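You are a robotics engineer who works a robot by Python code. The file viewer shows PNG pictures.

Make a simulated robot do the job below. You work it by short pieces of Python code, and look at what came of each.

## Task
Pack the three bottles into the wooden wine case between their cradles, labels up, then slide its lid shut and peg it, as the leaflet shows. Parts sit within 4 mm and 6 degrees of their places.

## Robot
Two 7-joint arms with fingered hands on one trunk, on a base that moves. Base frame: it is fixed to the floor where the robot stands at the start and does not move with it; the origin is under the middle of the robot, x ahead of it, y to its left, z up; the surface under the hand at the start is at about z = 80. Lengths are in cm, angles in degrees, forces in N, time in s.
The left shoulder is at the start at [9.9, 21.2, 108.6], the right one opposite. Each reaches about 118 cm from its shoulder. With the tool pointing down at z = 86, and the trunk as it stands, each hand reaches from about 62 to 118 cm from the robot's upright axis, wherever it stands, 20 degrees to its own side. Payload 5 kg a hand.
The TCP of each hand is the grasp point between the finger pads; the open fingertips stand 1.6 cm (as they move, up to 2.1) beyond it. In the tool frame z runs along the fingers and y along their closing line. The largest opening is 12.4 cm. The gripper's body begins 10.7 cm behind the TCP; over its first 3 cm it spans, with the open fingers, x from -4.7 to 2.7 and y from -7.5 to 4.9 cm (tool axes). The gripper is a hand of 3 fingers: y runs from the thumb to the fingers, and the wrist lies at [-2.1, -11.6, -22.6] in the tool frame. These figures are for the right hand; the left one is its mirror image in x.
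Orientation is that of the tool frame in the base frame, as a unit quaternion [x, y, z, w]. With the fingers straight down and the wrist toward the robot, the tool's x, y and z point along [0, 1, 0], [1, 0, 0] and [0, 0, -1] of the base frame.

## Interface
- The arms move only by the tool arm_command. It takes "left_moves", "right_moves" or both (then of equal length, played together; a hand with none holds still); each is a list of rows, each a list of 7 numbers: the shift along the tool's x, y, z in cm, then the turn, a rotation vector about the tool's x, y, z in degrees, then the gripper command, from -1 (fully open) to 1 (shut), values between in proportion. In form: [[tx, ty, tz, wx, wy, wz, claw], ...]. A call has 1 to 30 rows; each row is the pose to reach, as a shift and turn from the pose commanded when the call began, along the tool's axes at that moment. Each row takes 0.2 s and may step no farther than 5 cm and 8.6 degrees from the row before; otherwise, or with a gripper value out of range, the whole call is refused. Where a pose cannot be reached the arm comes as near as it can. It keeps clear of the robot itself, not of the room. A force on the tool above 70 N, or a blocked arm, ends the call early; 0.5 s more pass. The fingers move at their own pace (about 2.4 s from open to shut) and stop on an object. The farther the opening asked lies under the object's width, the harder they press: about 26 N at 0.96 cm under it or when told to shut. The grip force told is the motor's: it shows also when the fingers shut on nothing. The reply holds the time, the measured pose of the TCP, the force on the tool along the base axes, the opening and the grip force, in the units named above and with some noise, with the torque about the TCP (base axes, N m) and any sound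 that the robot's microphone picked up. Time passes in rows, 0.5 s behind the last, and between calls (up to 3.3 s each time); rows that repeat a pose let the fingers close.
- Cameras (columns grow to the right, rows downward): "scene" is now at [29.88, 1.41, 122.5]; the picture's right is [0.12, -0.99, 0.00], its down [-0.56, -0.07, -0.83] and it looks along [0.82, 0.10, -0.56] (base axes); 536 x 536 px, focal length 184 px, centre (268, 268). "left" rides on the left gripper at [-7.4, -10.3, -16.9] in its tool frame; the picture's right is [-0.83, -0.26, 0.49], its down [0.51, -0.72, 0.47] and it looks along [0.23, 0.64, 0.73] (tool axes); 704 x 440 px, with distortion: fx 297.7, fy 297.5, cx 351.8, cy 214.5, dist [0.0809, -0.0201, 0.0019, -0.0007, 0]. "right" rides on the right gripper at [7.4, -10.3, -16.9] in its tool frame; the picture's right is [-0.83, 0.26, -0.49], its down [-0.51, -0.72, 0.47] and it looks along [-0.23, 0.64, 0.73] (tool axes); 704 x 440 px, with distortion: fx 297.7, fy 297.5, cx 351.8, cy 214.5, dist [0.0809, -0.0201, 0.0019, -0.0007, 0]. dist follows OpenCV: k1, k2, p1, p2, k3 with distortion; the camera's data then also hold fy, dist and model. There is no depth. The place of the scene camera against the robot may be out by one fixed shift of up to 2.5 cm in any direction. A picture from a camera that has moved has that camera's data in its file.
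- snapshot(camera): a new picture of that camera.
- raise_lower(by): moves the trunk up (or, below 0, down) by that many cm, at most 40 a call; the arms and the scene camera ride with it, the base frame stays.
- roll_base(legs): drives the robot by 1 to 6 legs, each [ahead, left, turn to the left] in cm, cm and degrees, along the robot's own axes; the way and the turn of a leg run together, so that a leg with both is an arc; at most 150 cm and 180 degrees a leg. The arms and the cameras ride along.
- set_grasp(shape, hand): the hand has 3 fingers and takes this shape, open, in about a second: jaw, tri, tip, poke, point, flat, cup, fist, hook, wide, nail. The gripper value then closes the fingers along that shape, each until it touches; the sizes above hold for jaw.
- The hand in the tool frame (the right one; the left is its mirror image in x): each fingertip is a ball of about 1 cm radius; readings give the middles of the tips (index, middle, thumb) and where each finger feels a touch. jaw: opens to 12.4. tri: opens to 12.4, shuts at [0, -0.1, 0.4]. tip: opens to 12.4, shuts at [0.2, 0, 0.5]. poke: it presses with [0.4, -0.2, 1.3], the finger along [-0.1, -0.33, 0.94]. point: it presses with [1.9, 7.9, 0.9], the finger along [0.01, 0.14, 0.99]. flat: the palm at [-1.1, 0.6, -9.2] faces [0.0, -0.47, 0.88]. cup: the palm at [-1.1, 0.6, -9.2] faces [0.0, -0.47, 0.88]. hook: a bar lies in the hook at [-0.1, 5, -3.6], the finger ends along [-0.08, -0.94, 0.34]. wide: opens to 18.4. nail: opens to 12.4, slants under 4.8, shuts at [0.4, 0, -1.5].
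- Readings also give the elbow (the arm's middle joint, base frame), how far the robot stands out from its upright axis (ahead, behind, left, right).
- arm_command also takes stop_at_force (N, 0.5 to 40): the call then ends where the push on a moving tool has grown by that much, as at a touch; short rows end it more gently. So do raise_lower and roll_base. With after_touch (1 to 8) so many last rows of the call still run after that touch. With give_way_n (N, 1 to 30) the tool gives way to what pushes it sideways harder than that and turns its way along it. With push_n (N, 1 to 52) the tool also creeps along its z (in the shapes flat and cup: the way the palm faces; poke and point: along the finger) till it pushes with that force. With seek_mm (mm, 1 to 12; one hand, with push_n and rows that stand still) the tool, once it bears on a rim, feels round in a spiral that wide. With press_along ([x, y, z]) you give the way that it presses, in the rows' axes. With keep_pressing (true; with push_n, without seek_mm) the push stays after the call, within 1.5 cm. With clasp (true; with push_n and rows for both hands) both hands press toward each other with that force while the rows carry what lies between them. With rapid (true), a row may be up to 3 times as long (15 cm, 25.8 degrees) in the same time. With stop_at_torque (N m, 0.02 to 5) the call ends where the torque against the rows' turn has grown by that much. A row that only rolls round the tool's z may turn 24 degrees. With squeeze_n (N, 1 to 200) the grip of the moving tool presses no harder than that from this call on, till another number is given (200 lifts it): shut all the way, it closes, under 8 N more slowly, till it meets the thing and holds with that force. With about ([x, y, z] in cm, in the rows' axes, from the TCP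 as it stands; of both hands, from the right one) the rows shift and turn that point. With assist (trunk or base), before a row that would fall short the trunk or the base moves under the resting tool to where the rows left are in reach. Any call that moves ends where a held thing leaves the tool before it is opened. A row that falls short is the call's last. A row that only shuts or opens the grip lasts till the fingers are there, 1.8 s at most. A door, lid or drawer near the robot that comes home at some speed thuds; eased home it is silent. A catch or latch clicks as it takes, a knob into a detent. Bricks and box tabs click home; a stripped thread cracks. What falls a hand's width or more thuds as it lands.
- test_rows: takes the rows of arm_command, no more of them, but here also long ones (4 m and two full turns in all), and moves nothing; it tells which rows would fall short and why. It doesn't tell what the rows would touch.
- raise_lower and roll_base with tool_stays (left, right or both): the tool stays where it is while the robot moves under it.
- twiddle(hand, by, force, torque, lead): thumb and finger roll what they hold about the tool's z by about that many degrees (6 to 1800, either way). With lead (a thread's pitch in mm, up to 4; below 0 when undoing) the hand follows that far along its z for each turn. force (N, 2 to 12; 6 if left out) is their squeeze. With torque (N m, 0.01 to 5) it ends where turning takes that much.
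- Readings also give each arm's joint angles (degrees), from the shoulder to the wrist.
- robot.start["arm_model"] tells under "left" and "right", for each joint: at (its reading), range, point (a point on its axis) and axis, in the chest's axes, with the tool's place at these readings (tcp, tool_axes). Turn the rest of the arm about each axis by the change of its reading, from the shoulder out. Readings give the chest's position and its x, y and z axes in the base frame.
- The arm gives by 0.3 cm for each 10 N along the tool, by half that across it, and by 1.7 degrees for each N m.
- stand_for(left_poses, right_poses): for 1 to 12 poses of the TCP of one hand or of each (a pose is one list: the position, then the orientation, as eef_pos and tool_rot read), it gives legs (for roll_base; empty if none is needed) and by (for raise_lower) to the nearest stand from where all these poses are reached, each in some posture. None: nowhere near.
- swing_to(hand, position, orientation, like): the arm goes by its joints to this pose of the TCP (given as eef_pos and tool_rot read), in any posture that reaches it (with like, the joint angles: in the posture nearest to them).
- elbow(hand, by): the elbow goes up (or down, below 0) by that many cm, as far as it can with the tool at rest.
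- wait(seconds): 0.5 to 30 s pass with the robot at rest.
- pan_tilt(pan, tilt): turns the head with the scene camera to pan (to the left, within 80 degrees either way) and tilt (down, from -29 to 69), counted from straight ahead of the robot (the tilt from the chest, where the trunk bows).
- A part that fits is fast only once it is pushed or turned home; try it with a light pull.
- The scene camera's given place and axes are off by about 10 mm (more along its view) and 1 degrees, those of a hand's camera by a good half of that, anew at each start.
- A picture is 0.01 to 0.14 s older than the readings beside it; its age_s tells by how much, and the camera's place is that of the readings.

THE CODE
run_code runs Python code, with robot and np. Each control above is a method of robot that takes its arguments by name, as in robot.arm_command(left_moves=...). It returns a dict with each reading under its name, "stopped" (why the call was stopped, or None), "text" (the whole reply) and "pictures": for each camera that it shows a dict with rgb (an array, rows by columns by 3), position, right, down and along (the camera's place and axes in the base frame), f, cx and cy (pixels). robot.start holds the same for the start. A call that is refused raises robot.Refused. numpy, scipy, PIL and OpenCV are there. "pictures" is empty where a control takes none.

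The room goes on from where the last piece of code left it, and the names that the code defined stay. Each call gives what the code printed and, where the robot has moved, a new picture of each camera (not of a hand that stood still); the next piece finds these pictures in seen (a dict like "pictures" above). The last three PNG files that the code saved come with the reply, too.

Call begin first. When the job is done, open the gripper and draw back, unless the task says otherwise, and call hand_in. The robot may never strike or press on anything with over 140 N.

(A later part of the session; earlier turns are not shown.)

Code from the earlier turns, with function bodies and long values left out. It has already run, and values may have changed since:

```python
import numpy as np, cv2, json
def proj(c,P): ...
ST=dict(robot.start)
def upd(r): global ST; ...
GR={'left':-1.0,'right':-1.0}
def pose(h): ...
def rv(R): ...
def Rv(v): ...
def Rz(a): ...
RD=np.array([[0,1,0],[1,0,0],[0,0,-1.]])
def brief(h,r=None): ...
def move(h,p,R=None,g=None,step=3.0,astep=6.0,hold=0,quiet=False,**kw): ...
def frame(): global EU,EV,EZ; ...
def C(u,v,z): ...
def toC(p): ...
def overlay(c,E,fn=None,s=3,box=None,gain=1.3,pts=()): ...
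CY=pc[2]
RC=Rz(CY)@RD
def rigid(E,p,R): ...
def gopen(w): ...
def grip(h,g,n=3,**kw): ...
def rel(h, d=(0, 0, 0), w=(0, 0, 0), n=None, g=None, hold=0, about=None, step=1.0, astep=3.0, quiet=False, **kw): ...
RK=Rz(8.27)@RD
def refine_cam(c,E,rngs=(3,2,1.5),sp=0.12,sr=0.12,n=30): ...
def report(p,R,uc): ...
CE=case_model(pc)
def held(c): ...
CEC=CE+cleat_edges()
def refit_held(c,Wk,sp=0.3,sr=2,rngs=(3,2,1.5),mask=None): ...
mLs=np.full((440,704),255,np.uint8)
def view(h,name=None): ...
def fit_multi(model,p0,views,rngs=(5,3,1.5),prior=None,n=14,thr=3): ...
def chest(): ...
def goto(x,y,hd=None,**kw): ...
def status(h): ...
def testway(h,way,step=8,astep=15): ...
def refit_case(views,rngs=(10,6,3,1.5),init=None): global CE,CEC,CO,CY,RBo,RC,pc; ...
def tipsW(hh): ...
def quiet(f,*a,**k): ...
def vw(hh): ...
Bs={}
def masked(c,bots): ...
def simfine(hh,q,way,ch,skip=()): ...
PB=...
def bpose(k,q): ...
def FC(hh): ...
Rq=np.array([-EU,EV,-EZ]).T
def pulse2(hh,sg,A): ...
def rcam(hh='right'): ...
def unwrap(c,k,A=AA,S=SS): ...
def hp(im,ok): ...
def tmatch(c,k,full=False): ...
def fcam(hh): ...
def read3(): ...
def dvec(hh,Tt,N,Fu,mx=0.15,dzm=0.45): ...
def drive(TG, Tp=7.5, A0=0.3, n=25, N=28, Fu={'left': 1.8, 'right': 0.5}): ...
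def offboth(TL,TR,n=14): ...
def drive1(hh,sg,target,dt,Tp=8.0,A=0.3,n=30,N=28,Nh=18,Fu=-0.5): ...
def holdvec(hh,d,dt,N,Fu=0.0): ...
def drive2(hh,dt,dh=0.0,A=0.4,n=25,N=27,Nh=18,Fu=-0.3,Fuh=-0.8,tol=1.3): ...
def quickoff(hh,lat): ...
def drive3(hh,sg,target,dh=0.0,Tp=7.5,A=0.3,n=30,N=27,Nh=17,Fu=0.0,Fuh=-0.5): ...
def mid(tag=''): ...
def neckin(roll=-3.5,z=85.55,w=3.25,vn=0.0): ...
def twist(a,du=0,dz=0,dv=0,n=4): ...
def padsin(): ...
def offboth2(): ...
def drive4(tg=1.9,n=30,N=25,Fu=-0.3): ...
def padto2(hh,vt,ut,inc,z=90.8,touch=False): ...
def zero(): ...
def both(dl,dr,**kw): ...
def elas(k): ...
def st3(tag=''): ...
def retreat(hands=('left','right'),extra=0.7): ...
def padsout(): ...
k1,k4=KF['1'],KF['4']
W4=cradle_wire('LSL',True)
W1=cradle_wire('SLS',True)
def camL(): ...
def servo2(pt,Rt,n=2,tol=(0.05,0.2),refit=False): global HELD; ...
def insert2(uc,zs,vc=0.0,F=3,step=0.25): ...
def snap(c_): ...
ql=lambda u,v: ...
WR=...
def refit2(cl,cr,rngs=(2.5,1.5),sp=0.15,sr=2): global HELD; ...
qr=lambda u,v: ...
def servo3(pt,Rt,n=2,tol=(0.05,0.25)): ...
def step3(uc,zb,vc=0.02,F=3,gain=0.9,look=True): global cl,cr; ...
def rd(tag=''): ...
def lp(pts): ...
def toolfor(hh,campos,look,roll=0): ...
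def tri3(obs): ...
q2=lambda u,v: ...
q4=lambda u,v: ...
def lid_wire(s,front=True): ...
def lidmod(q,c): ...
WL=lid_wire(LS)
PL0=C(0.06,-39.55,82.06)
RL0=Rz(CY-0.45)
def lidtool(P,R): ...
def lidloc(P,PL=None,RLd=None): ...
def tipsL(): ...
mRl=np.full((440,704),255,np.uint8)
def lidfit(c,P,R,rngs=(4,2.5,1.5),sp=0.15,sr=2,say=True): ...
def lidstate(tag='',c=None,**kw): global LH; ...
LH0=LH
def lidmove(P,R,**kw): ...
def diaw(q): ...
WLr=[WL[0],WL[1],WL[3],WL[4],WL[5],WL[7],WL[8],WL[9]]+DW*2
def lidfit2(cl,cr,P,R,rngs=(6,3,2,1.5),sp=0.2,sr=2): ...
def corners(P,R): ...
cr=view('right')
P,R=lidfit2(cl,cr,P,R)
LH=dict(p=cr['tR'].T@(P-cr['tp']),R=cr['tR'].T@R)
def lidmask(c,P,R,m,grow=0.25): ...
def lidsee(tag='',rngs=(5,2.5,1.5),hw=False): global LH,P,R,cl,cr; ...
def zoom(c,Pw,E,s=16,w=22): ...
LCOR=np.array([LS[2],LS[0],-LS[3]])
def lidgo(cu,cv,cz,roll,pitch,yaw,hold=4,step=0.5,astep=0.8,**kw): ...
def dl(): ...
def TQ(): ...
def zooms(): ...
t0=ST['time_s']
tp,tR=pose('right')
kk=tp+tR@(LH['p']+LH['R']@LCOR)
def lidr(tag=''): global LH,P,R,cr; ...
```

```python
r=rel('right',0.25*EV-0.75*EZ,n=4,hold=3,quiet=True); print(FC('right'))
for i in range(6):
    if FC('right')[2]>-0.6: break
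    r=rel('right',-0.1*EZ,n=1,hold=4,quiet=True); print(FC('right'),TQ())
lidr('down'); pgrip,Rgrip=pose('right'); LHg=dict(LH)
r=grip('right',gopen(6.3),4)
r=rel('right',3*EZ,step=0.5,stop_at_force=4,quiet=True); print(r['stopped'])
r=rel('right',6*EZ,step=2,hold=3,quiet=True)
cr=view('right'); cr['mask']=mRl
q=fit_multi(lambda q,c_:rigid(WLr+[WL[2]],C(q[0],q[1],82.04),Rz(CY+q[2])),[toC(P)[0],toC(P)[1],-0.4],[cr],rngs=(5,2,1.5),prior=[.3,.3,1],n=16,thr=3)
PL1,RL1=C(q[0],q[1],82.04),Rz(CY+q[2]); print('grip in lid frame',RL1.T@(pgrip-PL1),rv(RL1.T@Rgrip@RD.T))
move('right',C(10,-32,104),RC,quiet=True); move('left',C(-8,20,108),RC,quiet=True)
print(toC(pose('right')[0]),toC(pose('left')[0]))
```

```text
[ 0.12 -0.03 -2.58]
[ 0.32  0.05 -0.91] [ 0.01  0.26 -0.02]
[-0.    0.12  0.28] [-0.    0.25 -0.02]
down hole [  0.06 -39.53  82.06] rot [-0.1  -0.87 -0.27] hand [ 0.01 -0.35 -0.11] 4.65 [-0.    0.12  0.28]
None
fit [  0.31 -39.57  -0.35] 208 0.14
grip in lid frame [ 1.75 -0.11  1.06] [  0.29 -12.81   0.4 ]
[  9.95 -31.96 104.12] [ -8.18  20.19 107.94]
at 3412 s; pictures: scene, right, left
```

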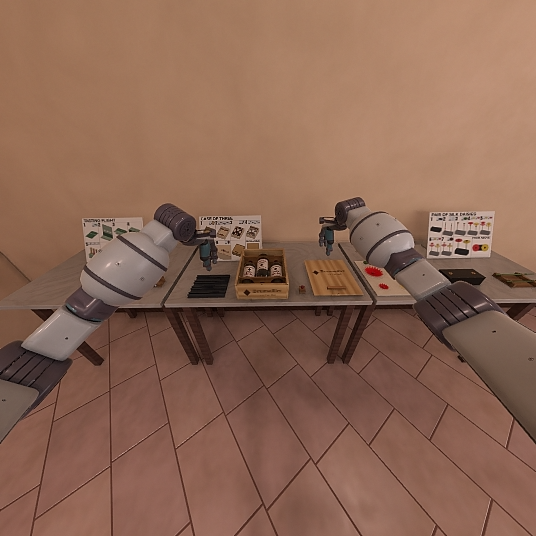

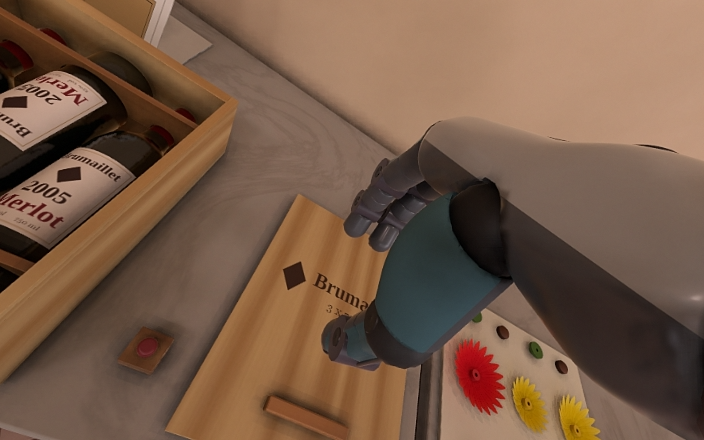

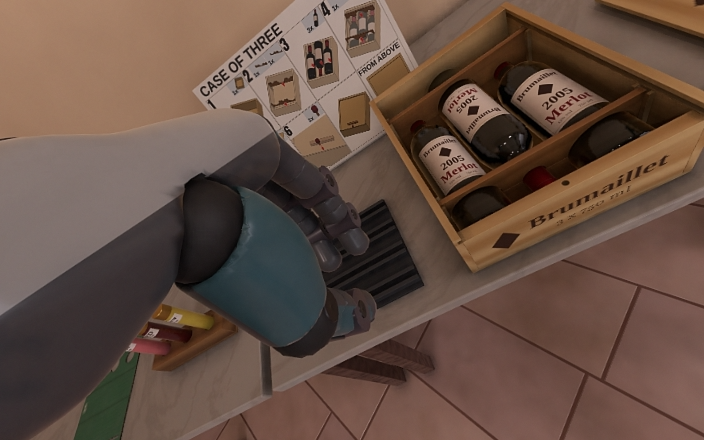

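```python
move('right',C(-18,-36,104),RC,g=gopen(2.5),quiet=True); move('left',C(-18,14,108),RC,g=gopen(1.6),quiet=True)
goto(3.35,5.52,8.9); print(toC(pose('right')[0]),toC(pose('left')[0])); status('left'); status('right')
for hh in('left','right'):
    r=upd(robot.elbow(hand=hh,by=14)); status(hh)
way=[(C(14,-24,101),Rq)]; simfine('right',np.array(ST['right_joint angles']),way,chest()); testway('right',way)
```

```text
base [3.89, 5.34, 8.7] None
[ 19.65 -29.11 103.66] [ 19.74  20.74 107.84]
left q [59.3, 38.8, -38.1, 114.7, 35.8, -94.8, 44.5] elbow [28.22, 59.48, 110.22] arm clr (np.float64(25.1), 'rack', 2)
right q [51.6, 54.0, -33.6, 111.8, 44.0, -79.5, 38.0] elbow [35.72, -48.84, 113.09] arm clr (np.float64(29.18), 'lidh', 4)
left q [81.5, 50.7, -68.2, 114.8, 47.2, -80.9, 60.3] elbow [28.68, 65.97, 123.83] arm clr (np.float64(31.52), 'caseL', 8)
right q [81.6, 65.4, -74.0, 111.9, 51.7, -64.5, 52.2] elbow [37.37, -53.33, 127.57] arm clr (np.float64(30.91), 'caseR', 8)
     [ 80.  60. -72.  96. 110. -69. -62.] maxstep 7 minq6 50 margin 32 (np.float64(28.92), 'caseR')
7 rows: every row is in reach
right fingertips at the last pose, as now bent (base frame): [[70.0, -9.4, 100.5], [72.4, -9.0, 100.5], [71.9, -13.6, 100.7]]
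at 3422 s; pictures: scene, right, left
```

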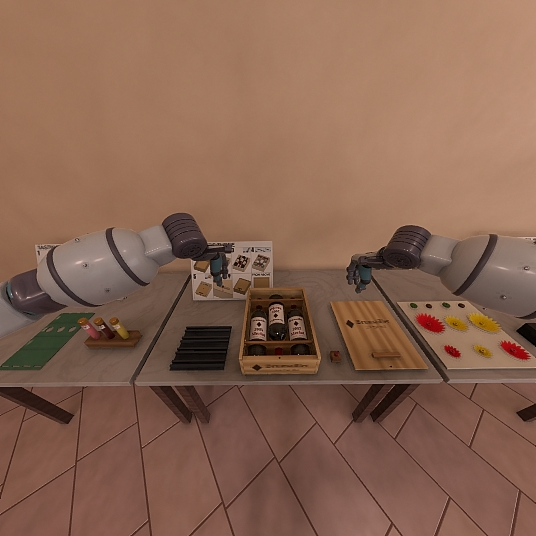

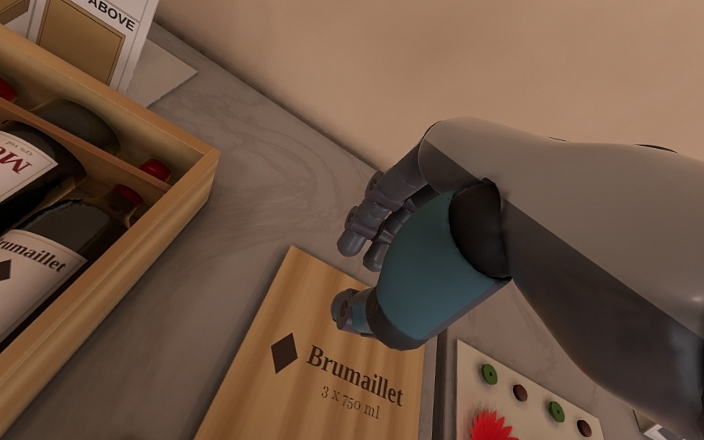

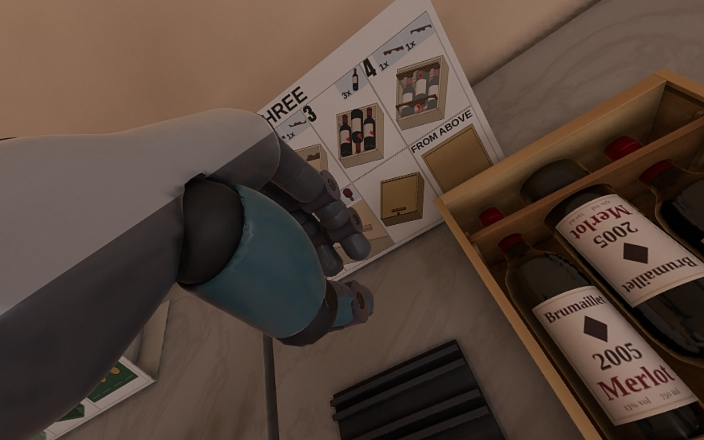

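```python
move('right',C(34,-23,101),Rq,quiet=True)
upd(robot.set_grasp(shape='fist',hand='right')); GR['right']=-1
RC3=Rv(-3*EV)@RC
move('left',C(26.65,5.3,98),RC3,hold=3,quiet=True); status('left')
refit_case([masked(vw('right'),Bs.values()),masked(view('left'),Bs.values())],rngs=(5,2.5,1.5))
for k_ in PB: Bs[k_]=bpose(k_,PB[k_])
Rq=np.array([-EU,EV,-EZ]).T
r=move('left',C(26.65,5.3,92),RC3,step=1.5,hold=3,quiet=True); cl=camL(); off=cl['tp']-pose('left')[0]; print('cam offset',off)
r=move('left',C(26.65,5.3,88.72)-off,RC3,step=0.4,hold=3,stop_at_force=3); print(r.get('left_touch'),FC('left'))
if not r['stopped']:
    r=grip('left',1,4,squeeze_n=15); brief('left',r); print(r['left_fingertips'],r.get('left_touch'),FC('left'))
    cl=camL(); Wk=W1; pk0,Rk0=C(26.63,0.02,89.5),Rz(CY); HELD=dict(p=cl['tR'].T@(pk0-cl['tp']),R=cl['tR'].T@Rk0); print(HELD['p'])
    _=overlay(cl,rigid(Wk,*held(cl)),'a.png',3,(150,30,704,440),1.6)
```

```text
left q [77.9, 30.5, -74.3, 98.3, 32.4, -77.5, 66.2] elbow [38.74, 54.14, 117.56] arm clr (np.float64(20.01), 'caseL', 5)
5 141 med 0.59 [54.15 10.27  8.52]
2.5 104 med 0.34 [54.15 10.26  8.54]
1.5 96 med 0.25 [54.16 10.27  8.53]
cam offset [ 0.02 -0.04 -0.01]
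left t 3433.4 p [79.77 19.55 89.32] F [-1.7, 0.5, 0.1] T [0.0, -0.05, 0.02] open 1.39 gf 0.0 stop: stopped in row 9 (left hand): the force on the tool changed by as much as was asked; the commanded pose now lies on the row's line, as far along as the tool got
   err [0.06 0.04 0.59] [ 0.12 -0.24  0.01]
[None, [1.05, 5.12, -1.39], None] [ 0.02 -0.23 -0.18]
at 3433 s; pictures: scene, right, left
```

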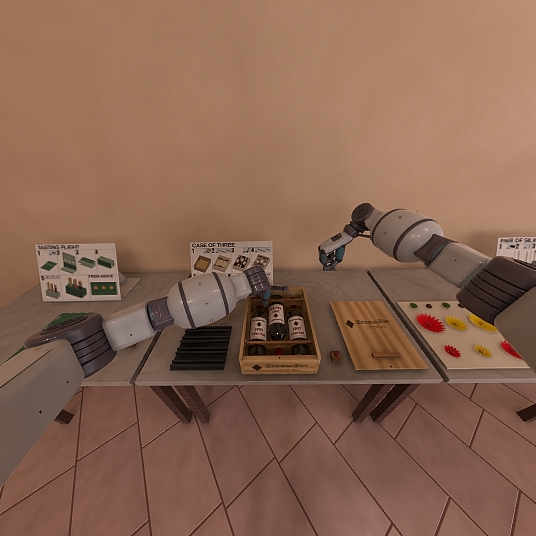

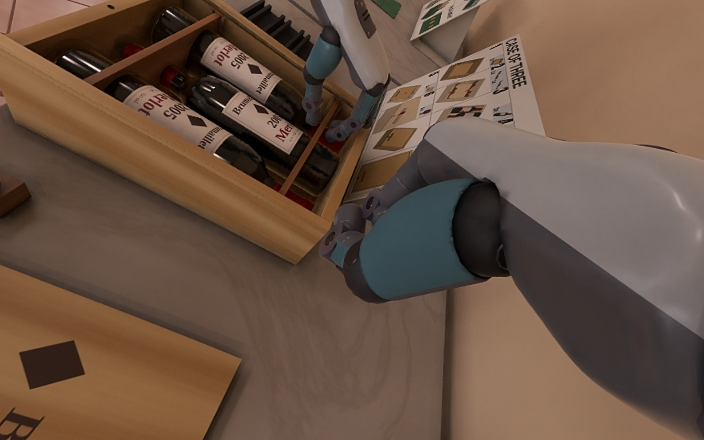

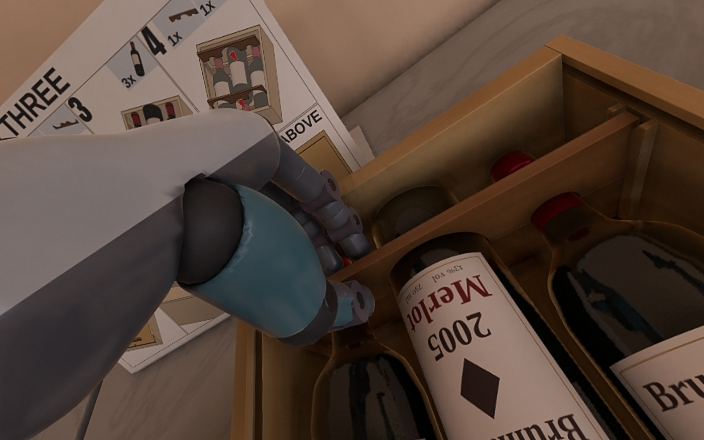

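```python
r=rel('left',0.3*EZ-0.15*EU,-4*EV,n=3,hold=2,quiet=True)
r=grip('left',gopen(1.15),4); print(tipsW('left'))
dz=pose('left')[0][2]-88.75
r=rel('left',-dz*EZ,step=0.2,hold=3,stop_at_force=3); print(r.get('left_touch'),FC('left'),tipsW('left'))
if pose('left')[0][2]<89.0:
    r=grip('left',1,4,squeeze_n=15); brief('left',r); print(r['left_fingertips'],r.get('left_touch'),FC('left'))
    cl=camL(); Wk=W1; pk0,Rk0=C(26.63,0.02,89.5),Rz(CY); HELD=dict(p=cl['tR'].T@(pk0-cl['tp']),R=cl['tR'].T@Rk0); print(HELD['p'])
    HELD=refit_held(cl,Wk,mask=mLs,sp=0.1,sr=0.5,rngs=(2.5,1.5)); report(*held(cl),26.65)
    _=overlay(cl,rigid(Wk,*held(cl)),'a.png',3,(150,30,704,440),1.6)
```

```text
[[28.06  4.24 89.26]
 [28.17  6.59 89.5 ]
 [24.87  5.49 89.04]]
left t 3437.7 p [79.57 19.55 88.84] F [-0.4, -0.5, 0.1] T [0.03, 0.03, -0.03] open 1.2 gf 0.0 stop: None
None [-0.23  0.08  0.06] [[28.04  4.23 88.46]
 [28.15  6.58 88.7 ]
 [24.85  5.47 88.24]]
left t 3438.9 p [79.56 19.55 88.84] F [0.0, -0.5, 0.3] T [0.0, -0.02, 0.02] open 0.44 gf 14.7 stop: None
[[-1.2, 1.01, 0.43], [1.28, 1.19, 0.42], [0.03, -1.16, 0.31]] [[-1.19, 0.37, 0.42], [1.29, 0.5, 0.32], [0.07, -0.43, 0.36]] [ 0.05 -0.13  0.21]
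Traceback (most recent call last):
  File "code320", line 7, in <module>
    cl=camL(); Wk=W1; pk0,Rk0=C(26.63,0.02,89.5),Rz(CY); HELD=dict(p=cl['tR'].T@(pk0-cl['tp']),R=cl['tR'].T@Rk0); print(HELD['p'])
  File "code273", line 2, in camL
    def camL(): return quiet(refine_cam,masked(view('left'),Bs.values()),CEC)
                       ~~~~~^^^^^^^^^^^^^^^^^^^^^^^^^^^^^^^^^^^^^^^^^^^^^^^^^
  File "code96", line 3, in quiet
    with contextlib.redirect_stdout(io.StringIO()): return f(*a,**k)
                                                           ~^^^^^^^^
  File "code28", line 19, in refine_cam
    Pw,uv,nr=[np.vstack([o[i] for o in obs]) for i in range(3)]
              ~~~~~~~~~^^^^^^^^^^^^^^^^^^^^^
ValueError: need at least one array to concatenate
at 3439 s; pictures: scene, left
```

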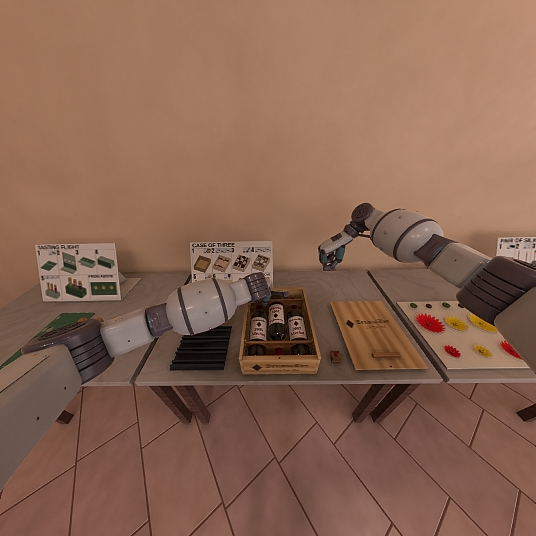

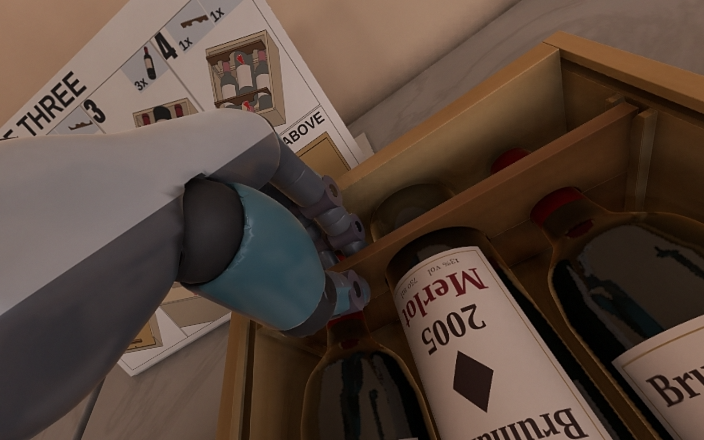

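```python
def camL():
    c_=view('left')
    try:
        c2=masked(c_,Bs.values()); assert (c2['mask']>0).mean()>0.25; return quiet(refine_cam,c2,CEC)
    except Exception:
        try: return quiet(refine_cam,c_,CE,rngs=(2,1.5),sp=0.06,sr=0.06)
        except Exception: return c_
cl=camL(); Wk=W1; pk0,Rk0=C(26.63,0.02,89.5),Rz(CY); HELD=dict(p=cl['tR'].T@(pk0-cl['tp']),R=cl['tR'].T@Rk0); print(HELD['p'])
HELD=refit_held(cl,Wk,mask=mLs,sp=0.1,sr=0.5,rngs=(2.5,1.5)); report(*held(cl),26.65)
for dz in (2,2,3):
    r=rel('left',dz*EZ,step=0.4,hold=2,stop_at_force=4,quiet=True); print(r['stopped'],FC('left'),ST['left_opening'])
    cl=camL(); HELD=refit_held(cl,Wk,mask=mLs,sp=0.15,sr=2,rngs=(5,3,1.5)); print(HELD['p']); report(*held(cl),26.65)
    if r['stopped']: break
cr=rcam('right')
overlay(cl,rigid(Wk,*held(cl)),'a.png',3,(150,30,704,440),1.6); _=overlay(cr,rigid(WR,*held(cl)),'b.png',3,(100,0,480,260),1.5)
```

```text
[-5.4   0.17 -0.72]
held refit [-0.08  0.08 -0.    0.19  0.08 -0.26] 83 0.3
centre [26.56  0.11 89.5 ] rot(case axes) [ 0.2   0.05 -0.26]
  Lbot [-0.04 12.36 85.07]
  Rbot [ -0.15 -12.11  84.99]
None [ 0.09 -0.96 -0.25] 0.43
held refit [-0.06  0.03  0.05  0.02 -0.44  0.11] 91 0.2
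[-5.27  0.06 -0.78]
centre [26.44  0.09 91.61] rot(case axes) [ 0.1  -0.37 -0.14]
  Lbot [-0.15 12.33 87.16]
  Rbot [ -0.21 -12.14  87.11]
None [-0.42 -0.17 -0.37] 0.3
held refit [ 0.04 -0.05 -0.09  0.51  0.79 -0.07] 91 0.29
[-5.32  0.08 -0.69]
centre [26.5   0.04 93.52] rot(case axes) [ 0.7   0.4  -0.18]
  Lbot [-0.14 12.33 89.2 ]
  Rbot [ -0.22 -12.14  88.9 ]
None [-0.17  0.16 -0.33] 0.32
held refit [-0.11  0.11 -0.03 -1.56  1.87 -0.12] 47 0.37
[-5.2  -0.02 -0.67]
centre [26.41  0.14 96.38] rot(case axes) [-0.5   2.52 -0.41]
  Lbot [-0.35 12.34 91.81]
  Rbot [ -0.52 -12.13  92.03]
at 3444 s; pictures: scene, left, a.png, b.png
```

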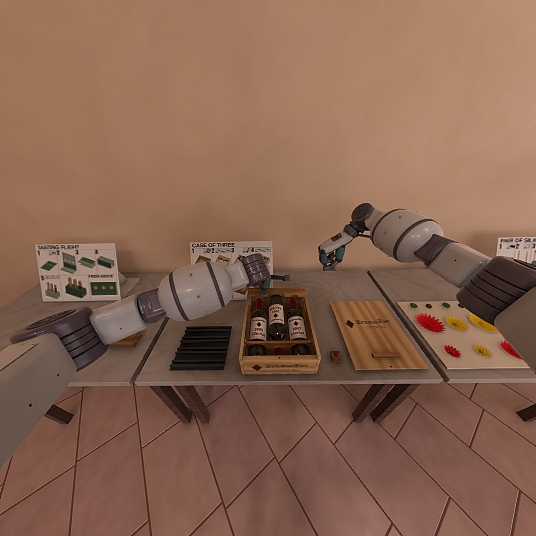

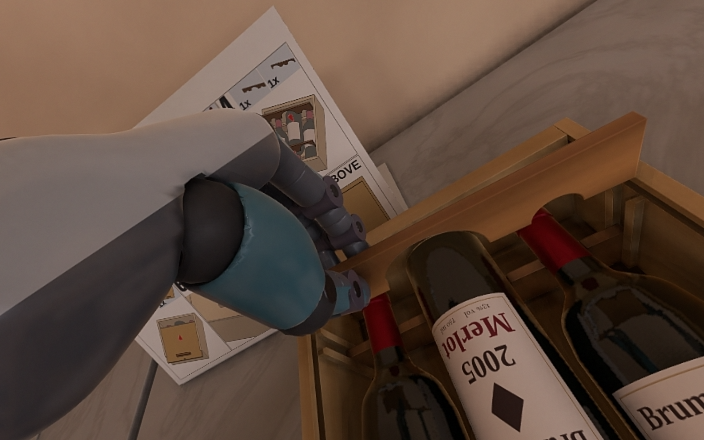

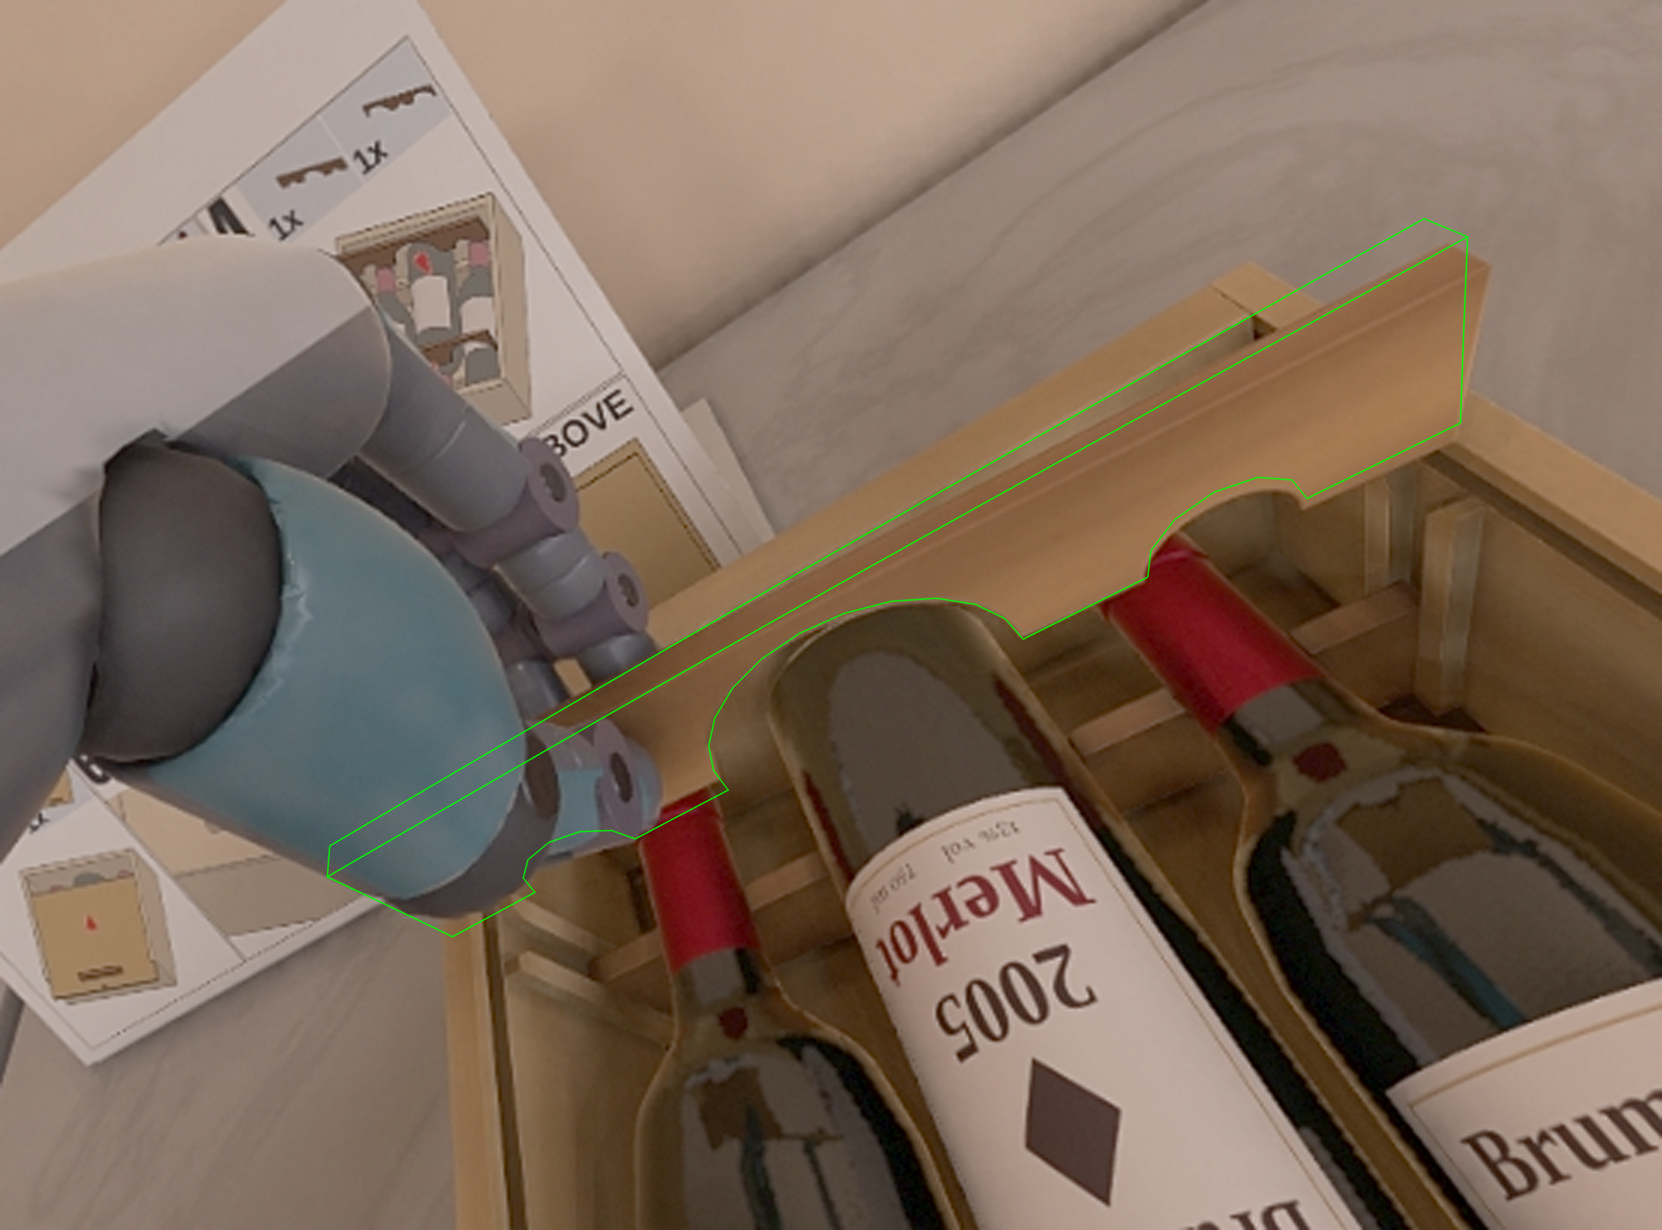

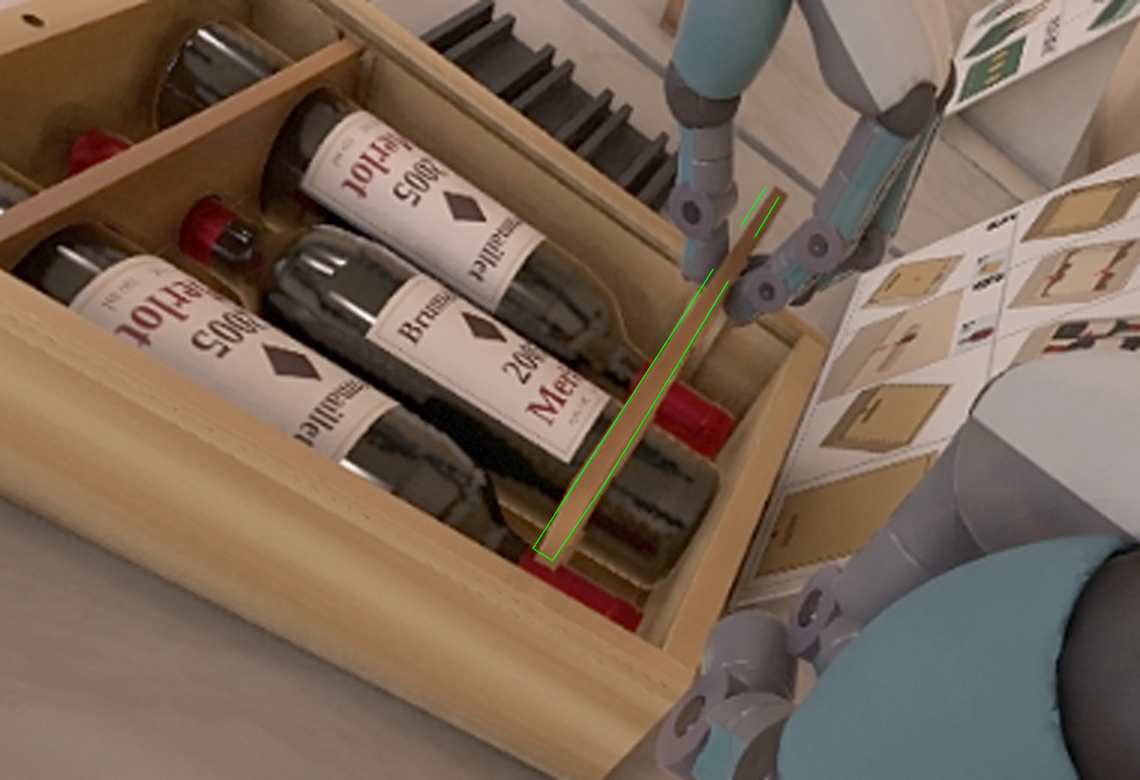

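```python
from scipy.ndimage import gaussian_filter, map_coordinates
def refit_ms(c,Wk,say=True):
    global HELD
    img=c['rgb'].astype(float); g=[gaussian_filter(img[...,i],0.8) for i in range(3)]; G=[np.gradient(a) for a in g]
    Pl=[];Dl=[]
    for a,b in Wk:
        n=int(np.clip(np.linalg.norm(b-a)*2,1,16))
        for s in (np.arange(n)+0.5)/n: Pl.append(a+(b-a)*s); Dl.append((b-a)/np.linalg.norm(b-a)*0.05)
    Pl=np.array(Pl); Dl=np.array(Dl); p0,R0_=held(c); gp=c['tp']+c['tR']@np.array([0,0,0.4]); best=(-1,)
    uv0=proj(c,p0+Pl@R0_.T); ok=(uv0[:,0]>12)&(uv0[:,0]<692)&(uv0[:,1]>12)&(uv0[:,1]<428); ok[ok]=cv2.erode(mLs,np.ones((9,9),np.uint8))[uv0[ok,1].astype(int),uv0[ok,0].astype(int)]>0; Pl,Dl=Pl[ok],Dl[ok]
    for a in np.arange(-2.5,2.6,0.5):
        for b in np.arange(-9,6,1.0):
            for g_ in np.arange(-3,3.1,0.4):
                Q=Rv(R0_@np.array([a,b,g_])); p,Rr=gp+Q@(p0-gp),Q@R0_; uv=proj(c,p+Pl@Rr.T); tn=proj(c,p+(Pl+Dl)@Rr.T)-uv; tn/=np.linalg.norm(tn,axis=1)[:,None]+1e-9
                s=0
                for gy,gx in G: s=s+(map_coordinates(gx,uv.T[::-1],order=1)*-tn[:,1]+map_coordinates(gy,uv.T[::-1],order=1)*tn[:,0])**2
                sc=np.minimum(np.sqrt(s),12).mean()
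                if sc>best[0]: best=(sc,p,Rr,(a,b,g_))
    HELD=dict(p=c['tR'].T@(best[1]-c['tp']),R=c['tR'].T@best[2]); HELD=refit_held(c,Wk,mask=mLs,sp=0.15,sr=1.5,rngs=(3,2,1.5)); print('  ms',np.round(best[3],1),round(best[0],1),HELD['p'])
def cradmove(p,R,**kw):
    tR=R@HELD['R'].T; return move('left',p-tR@HELD['p'],tR,**kw)
rel('left',4*EZ,step=2,quiet=True)
move('left',C(14,20,101),RC,step=2,quiet=True)
r=move('left',k1[:3]+Rz(k1[3])@np.array([0,5.3,0])+7*EZ,Rv(-3*EV)@RK,step=2,hold=4,quiet=True)
c=view('left'); refit_ms(c,Wk)
r=cradmove(k1[:3]+1.9*EZ,Rz(k1[3]),step=1,astep=1.5,hold=4,quiet=True)
c=view('left'); HELD=refit_held(c,Wk,mask=mLs,sp=0.1,sr=1,rngs=(3,2,1.5)); p,Rr=held(c); print(Rz(k1[3]).T@(p-k1[:3]),rv(Rz(k1[3]).T@Rr))
_=overlay(c,rigid(Wk,p,Rr),'a.png',3,(250,60,704,440),1.8)
```

```text
held refit [ 0.09 -0.03  0.07  1.12  0.38 -0.34] 94 0.19
  ms [ 0.5 -5.  -0.6] 7.6 [-5.24 -0.08 -0.7 ]
held refit [ 0.02 -0.03 -0.01  0.91 -0.5   0.71] 94 0.19
[ 0.03 -0.09  1.81] [ 1.01 -0.83  0.72]
at 3453 s; pictures: scene, left, a.png
```

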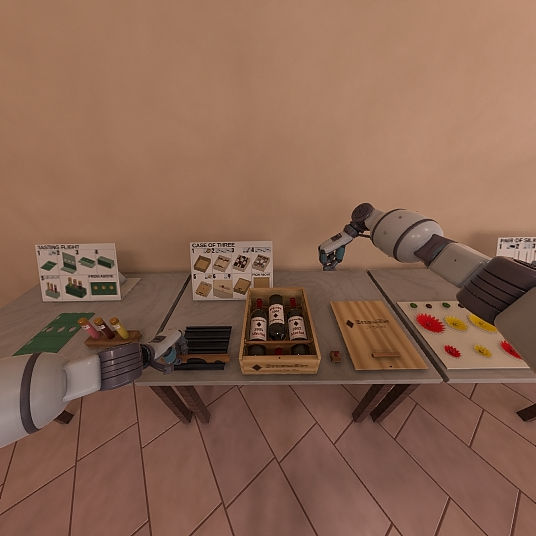

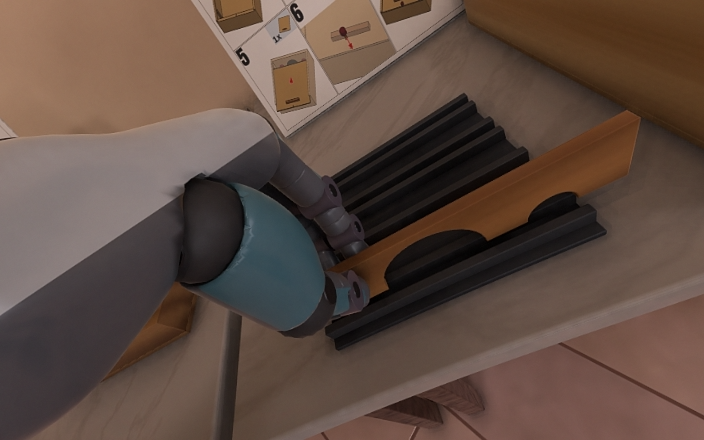

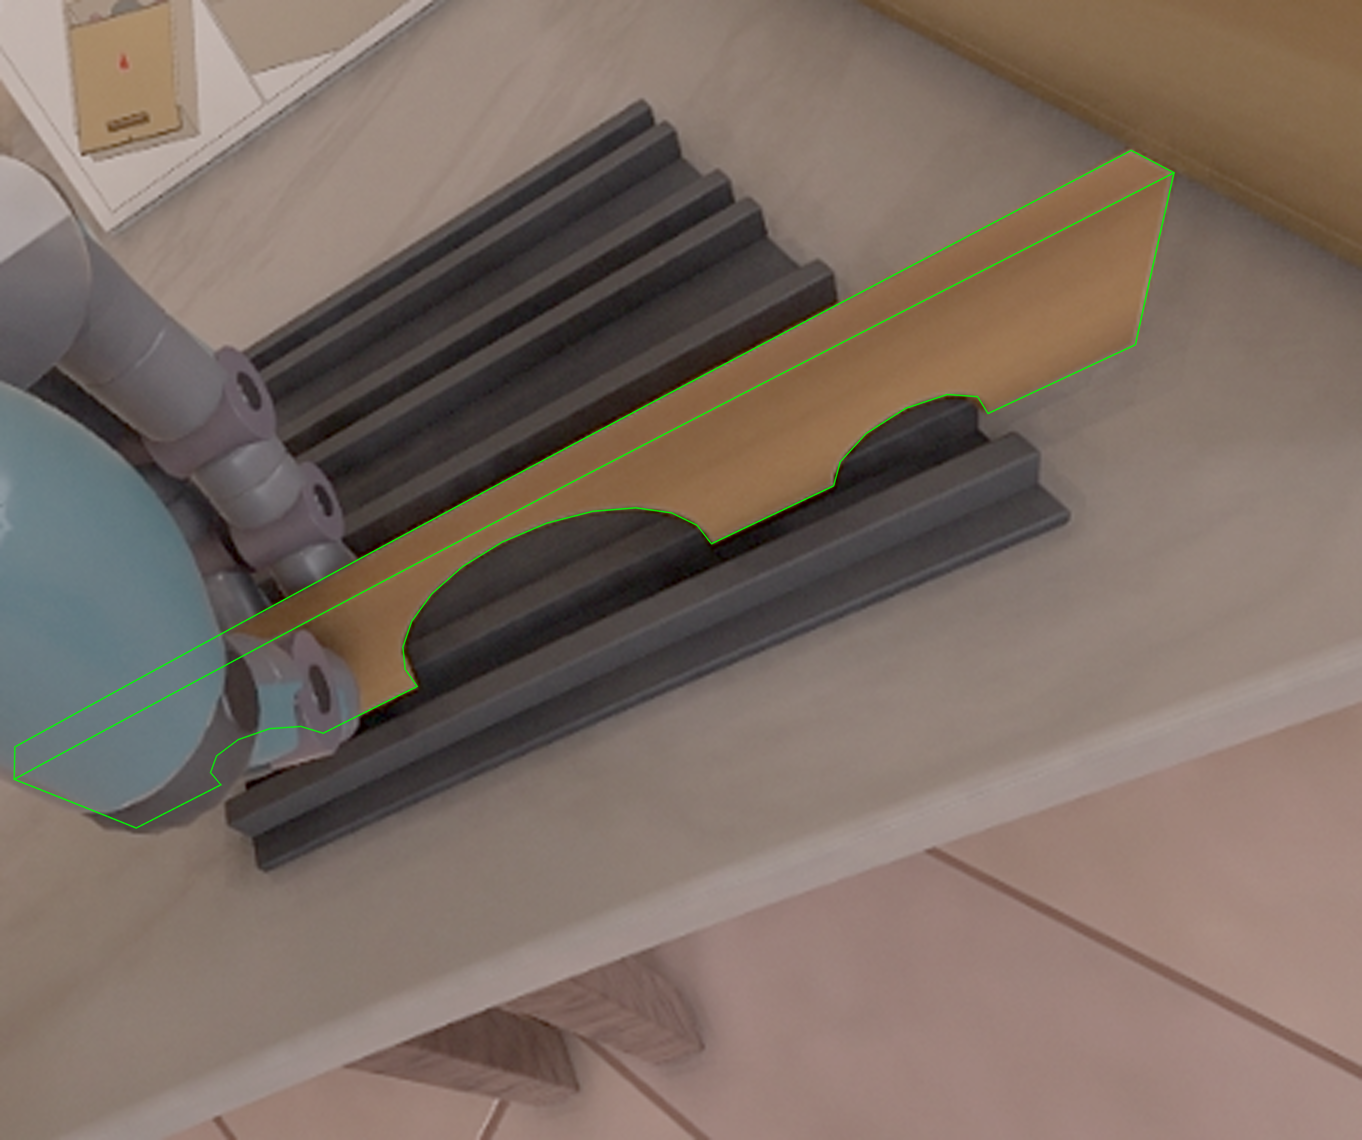

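```python
def torack(kk_):
    global c
    p,Rr=held(c); Rt=Rz(kk_[3]); w=rv(Rt@Rr.T); d=(kk_[:3]-p)*[1,1,0]
    rel('left',d,w*np.array([0.5,0.8,0.8]),about=p,hold=2,quiet=True)
    r=rel('left',-(p[2]-kk_[2]-0.35)*EZ,step=0.2,hold=3,stop_at_force=2.5,quiet=True)
    if r['stopped']: print('STOP'); upd(robot.wait(seconds=0.5))
    c=view('left'); p,Rr=held(c); print(p[2]-kk_[2],FC('left'))
    if not r['stopped']:
        for i in range(8):
            r=rel('left',-0.12*EZ,n=1,hold=3,quiet=True)
            if FC('left')[2]>1.2: break
    c=view('left'); p,Rr=held(c); print('seat',Rt.T@(p-kk_[:3]),FC('left')); return p[2]-kk_[2]
dz=torack(k1)
if dz<0.35:
    grip('left',gopen(1.5),4); r=rel('left',3*EZ,step=0.5,stop_at_force=4,quiet=True); r=rel('left',7*EZ,step=2,hold=3,quiet=True); c=view('left')
_=overlay(c,rigid(Wk,k1[:3],Rz(k1[3])),'a.png',2,None,1.8)
```

```text
0.31118985547217903 [ 0.13  0.19 -0.62]
seat [ 0.07  0.01 -0.14] [0.34 0.21 2.06]
at 3466 s; pictures: scene, left, a.png
```

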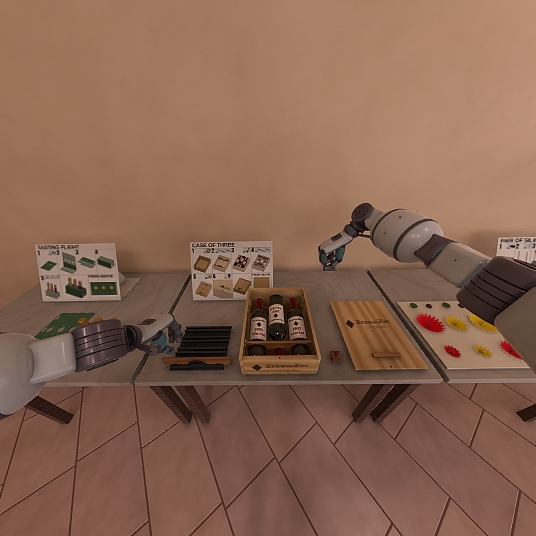

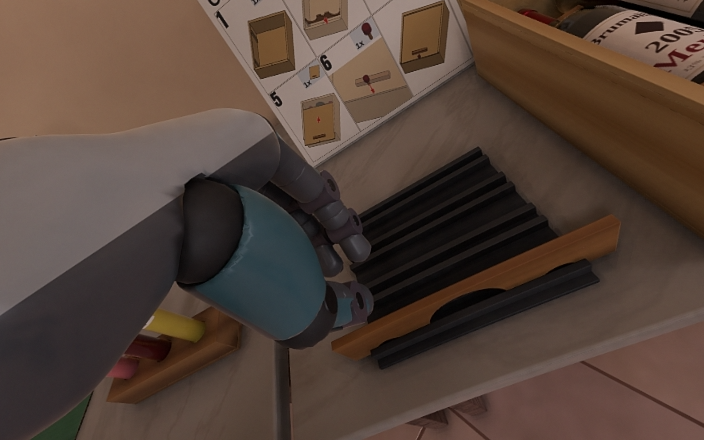

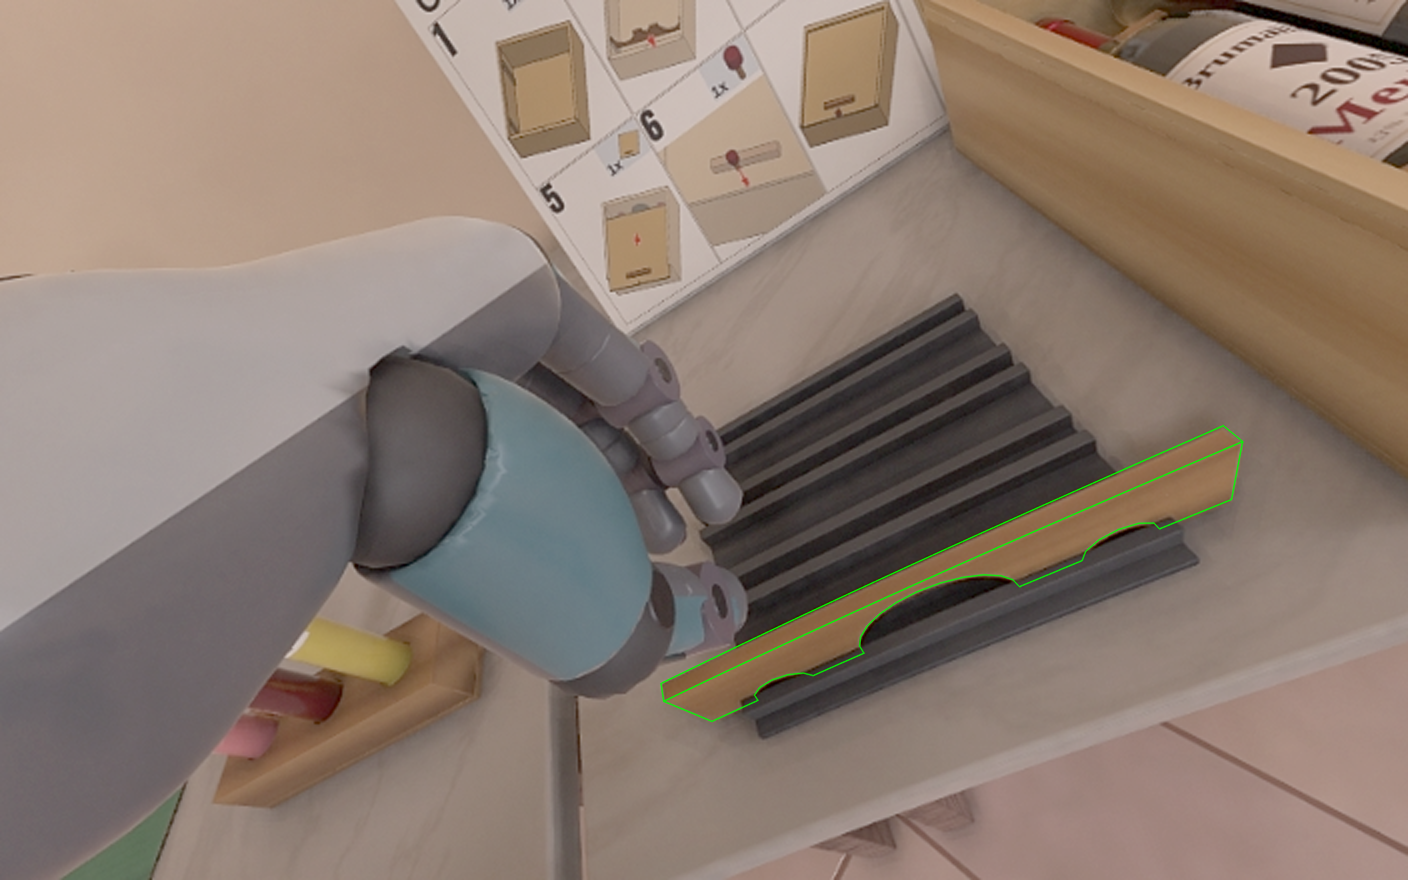

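```python
rel('left',6*EZ,step=2,quiet=True)
move('left',C(5.95,0,99),RC,g=gopen(1.6),quiet=True)
r=move('left',C(5.95,0,92),RC,step=1.5,hold=3,quiet=True); cl=camL(); off=cl['tp']-pose('left')[0]; print('cam offset',off)
r=move('left',C(5.95,0,88.75)-off,RC,step=0.4,hold=3,stop_at_force=3); print(r.get('left_touch'),FC('left'))
assert not r['stopped']
r=grip('left',1,4,squeeze_n=15); print(r['left_opening'],r['left_fingertips'],r.get('left_touch'),FC('left'))
cl=camL(); Wk=W4; HELD=dict(p=cl['tR'].T@(C(5.95,0.05,89.55)-cl['tp']),R=cl['tR'].T@Rz(CY))
HELD=refit_held(cl,Wk,mask=mLs,sp=0.1,sr=0.5,rngs=(2.5,1.5)); report(*held(cl),5.93)
r=rel('left',7*EZ,step=0.4,hold=2,stop_at_force=4,quiet=True); print(r['stopped'],FC('left'),ST['left_opening'])
if not r['stopped']:
    rel('left',4*EZ,step=2,quiet=True)
    move('left',k4[:3]+15*EZ,RK,step=2,quiet=True)
    r=move('left',k4[:3]+6*EZ,RK,step=2,hold=4,quiet=True)
    c=view('left'); refit_ms(c,Wk)
    r=cradmove(k4[:3]+1.9*EZ,Rz(k4[3]),step=1,astep=1.5,hold=4,quiet=True)
    c=view('left'); HELD=refit_held(c,Wk,mask=mLs,sp=0.1,sr=1,rngs=(3,2,1.5)); p,Rr=held(c); print(Rz(k4[3]).T@(p-k4[:3]),rv(Rz(k4[3]).T@Rr))
    _=overlay(c,rigid(Wk,p,Rr),'a.png',2,None,1.8)
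```

```text
cam offset [ 0.3  -0.06 -0.04]
left t 3474.2 p [59.83 11.22 88.87] F [0.6, -0.6, 0.3] T [-0.03, -0.02, -0.02] open 1.69 gf 0.0 stop: None
   err [0.09 0.01 0.08] [ 0.31  0.19 -0.09]
None [0.12 0.47 0.24]
0.41 [[-1.15, 1.05, 0.53], [1.36, 1.06, 0.48], [-0.04, -1.27, 0.29]] [[-1.19, 0.39, 0.51], [1.26, 0.38, 0.4], [0.02, -0.42, 0.26]] [ 0.31 -0.22  0.08]
held refit [-0.03  0.01  0.05 -0.05  0.26 -0.08] 83 0.17
centre [ 5.93  0.06 89.6 ] rot(case axes) [-0.01  0.26 -0.08]
  Lbot [-0.01 12.3  85.13]
  Rbot [ -0.04 -12.17  85.13]
None [-0.17  0.3   0.09] 0.42
held refit [-0.04 -0.01 -0.02  0.28 -0.25  0.  ] 106 0.18
  ms [0.  2.  0.2] 9.3 [ 0.03 -0.1  -0.78]
held refit [-0.    0.01 -0.   -0.06  0.16  0.03] 105 0.2
[-0.09 -0.02  1.9 ] [0.2  0.4  0.22]
at 3488 s; pictures: scene, left, a.png
```

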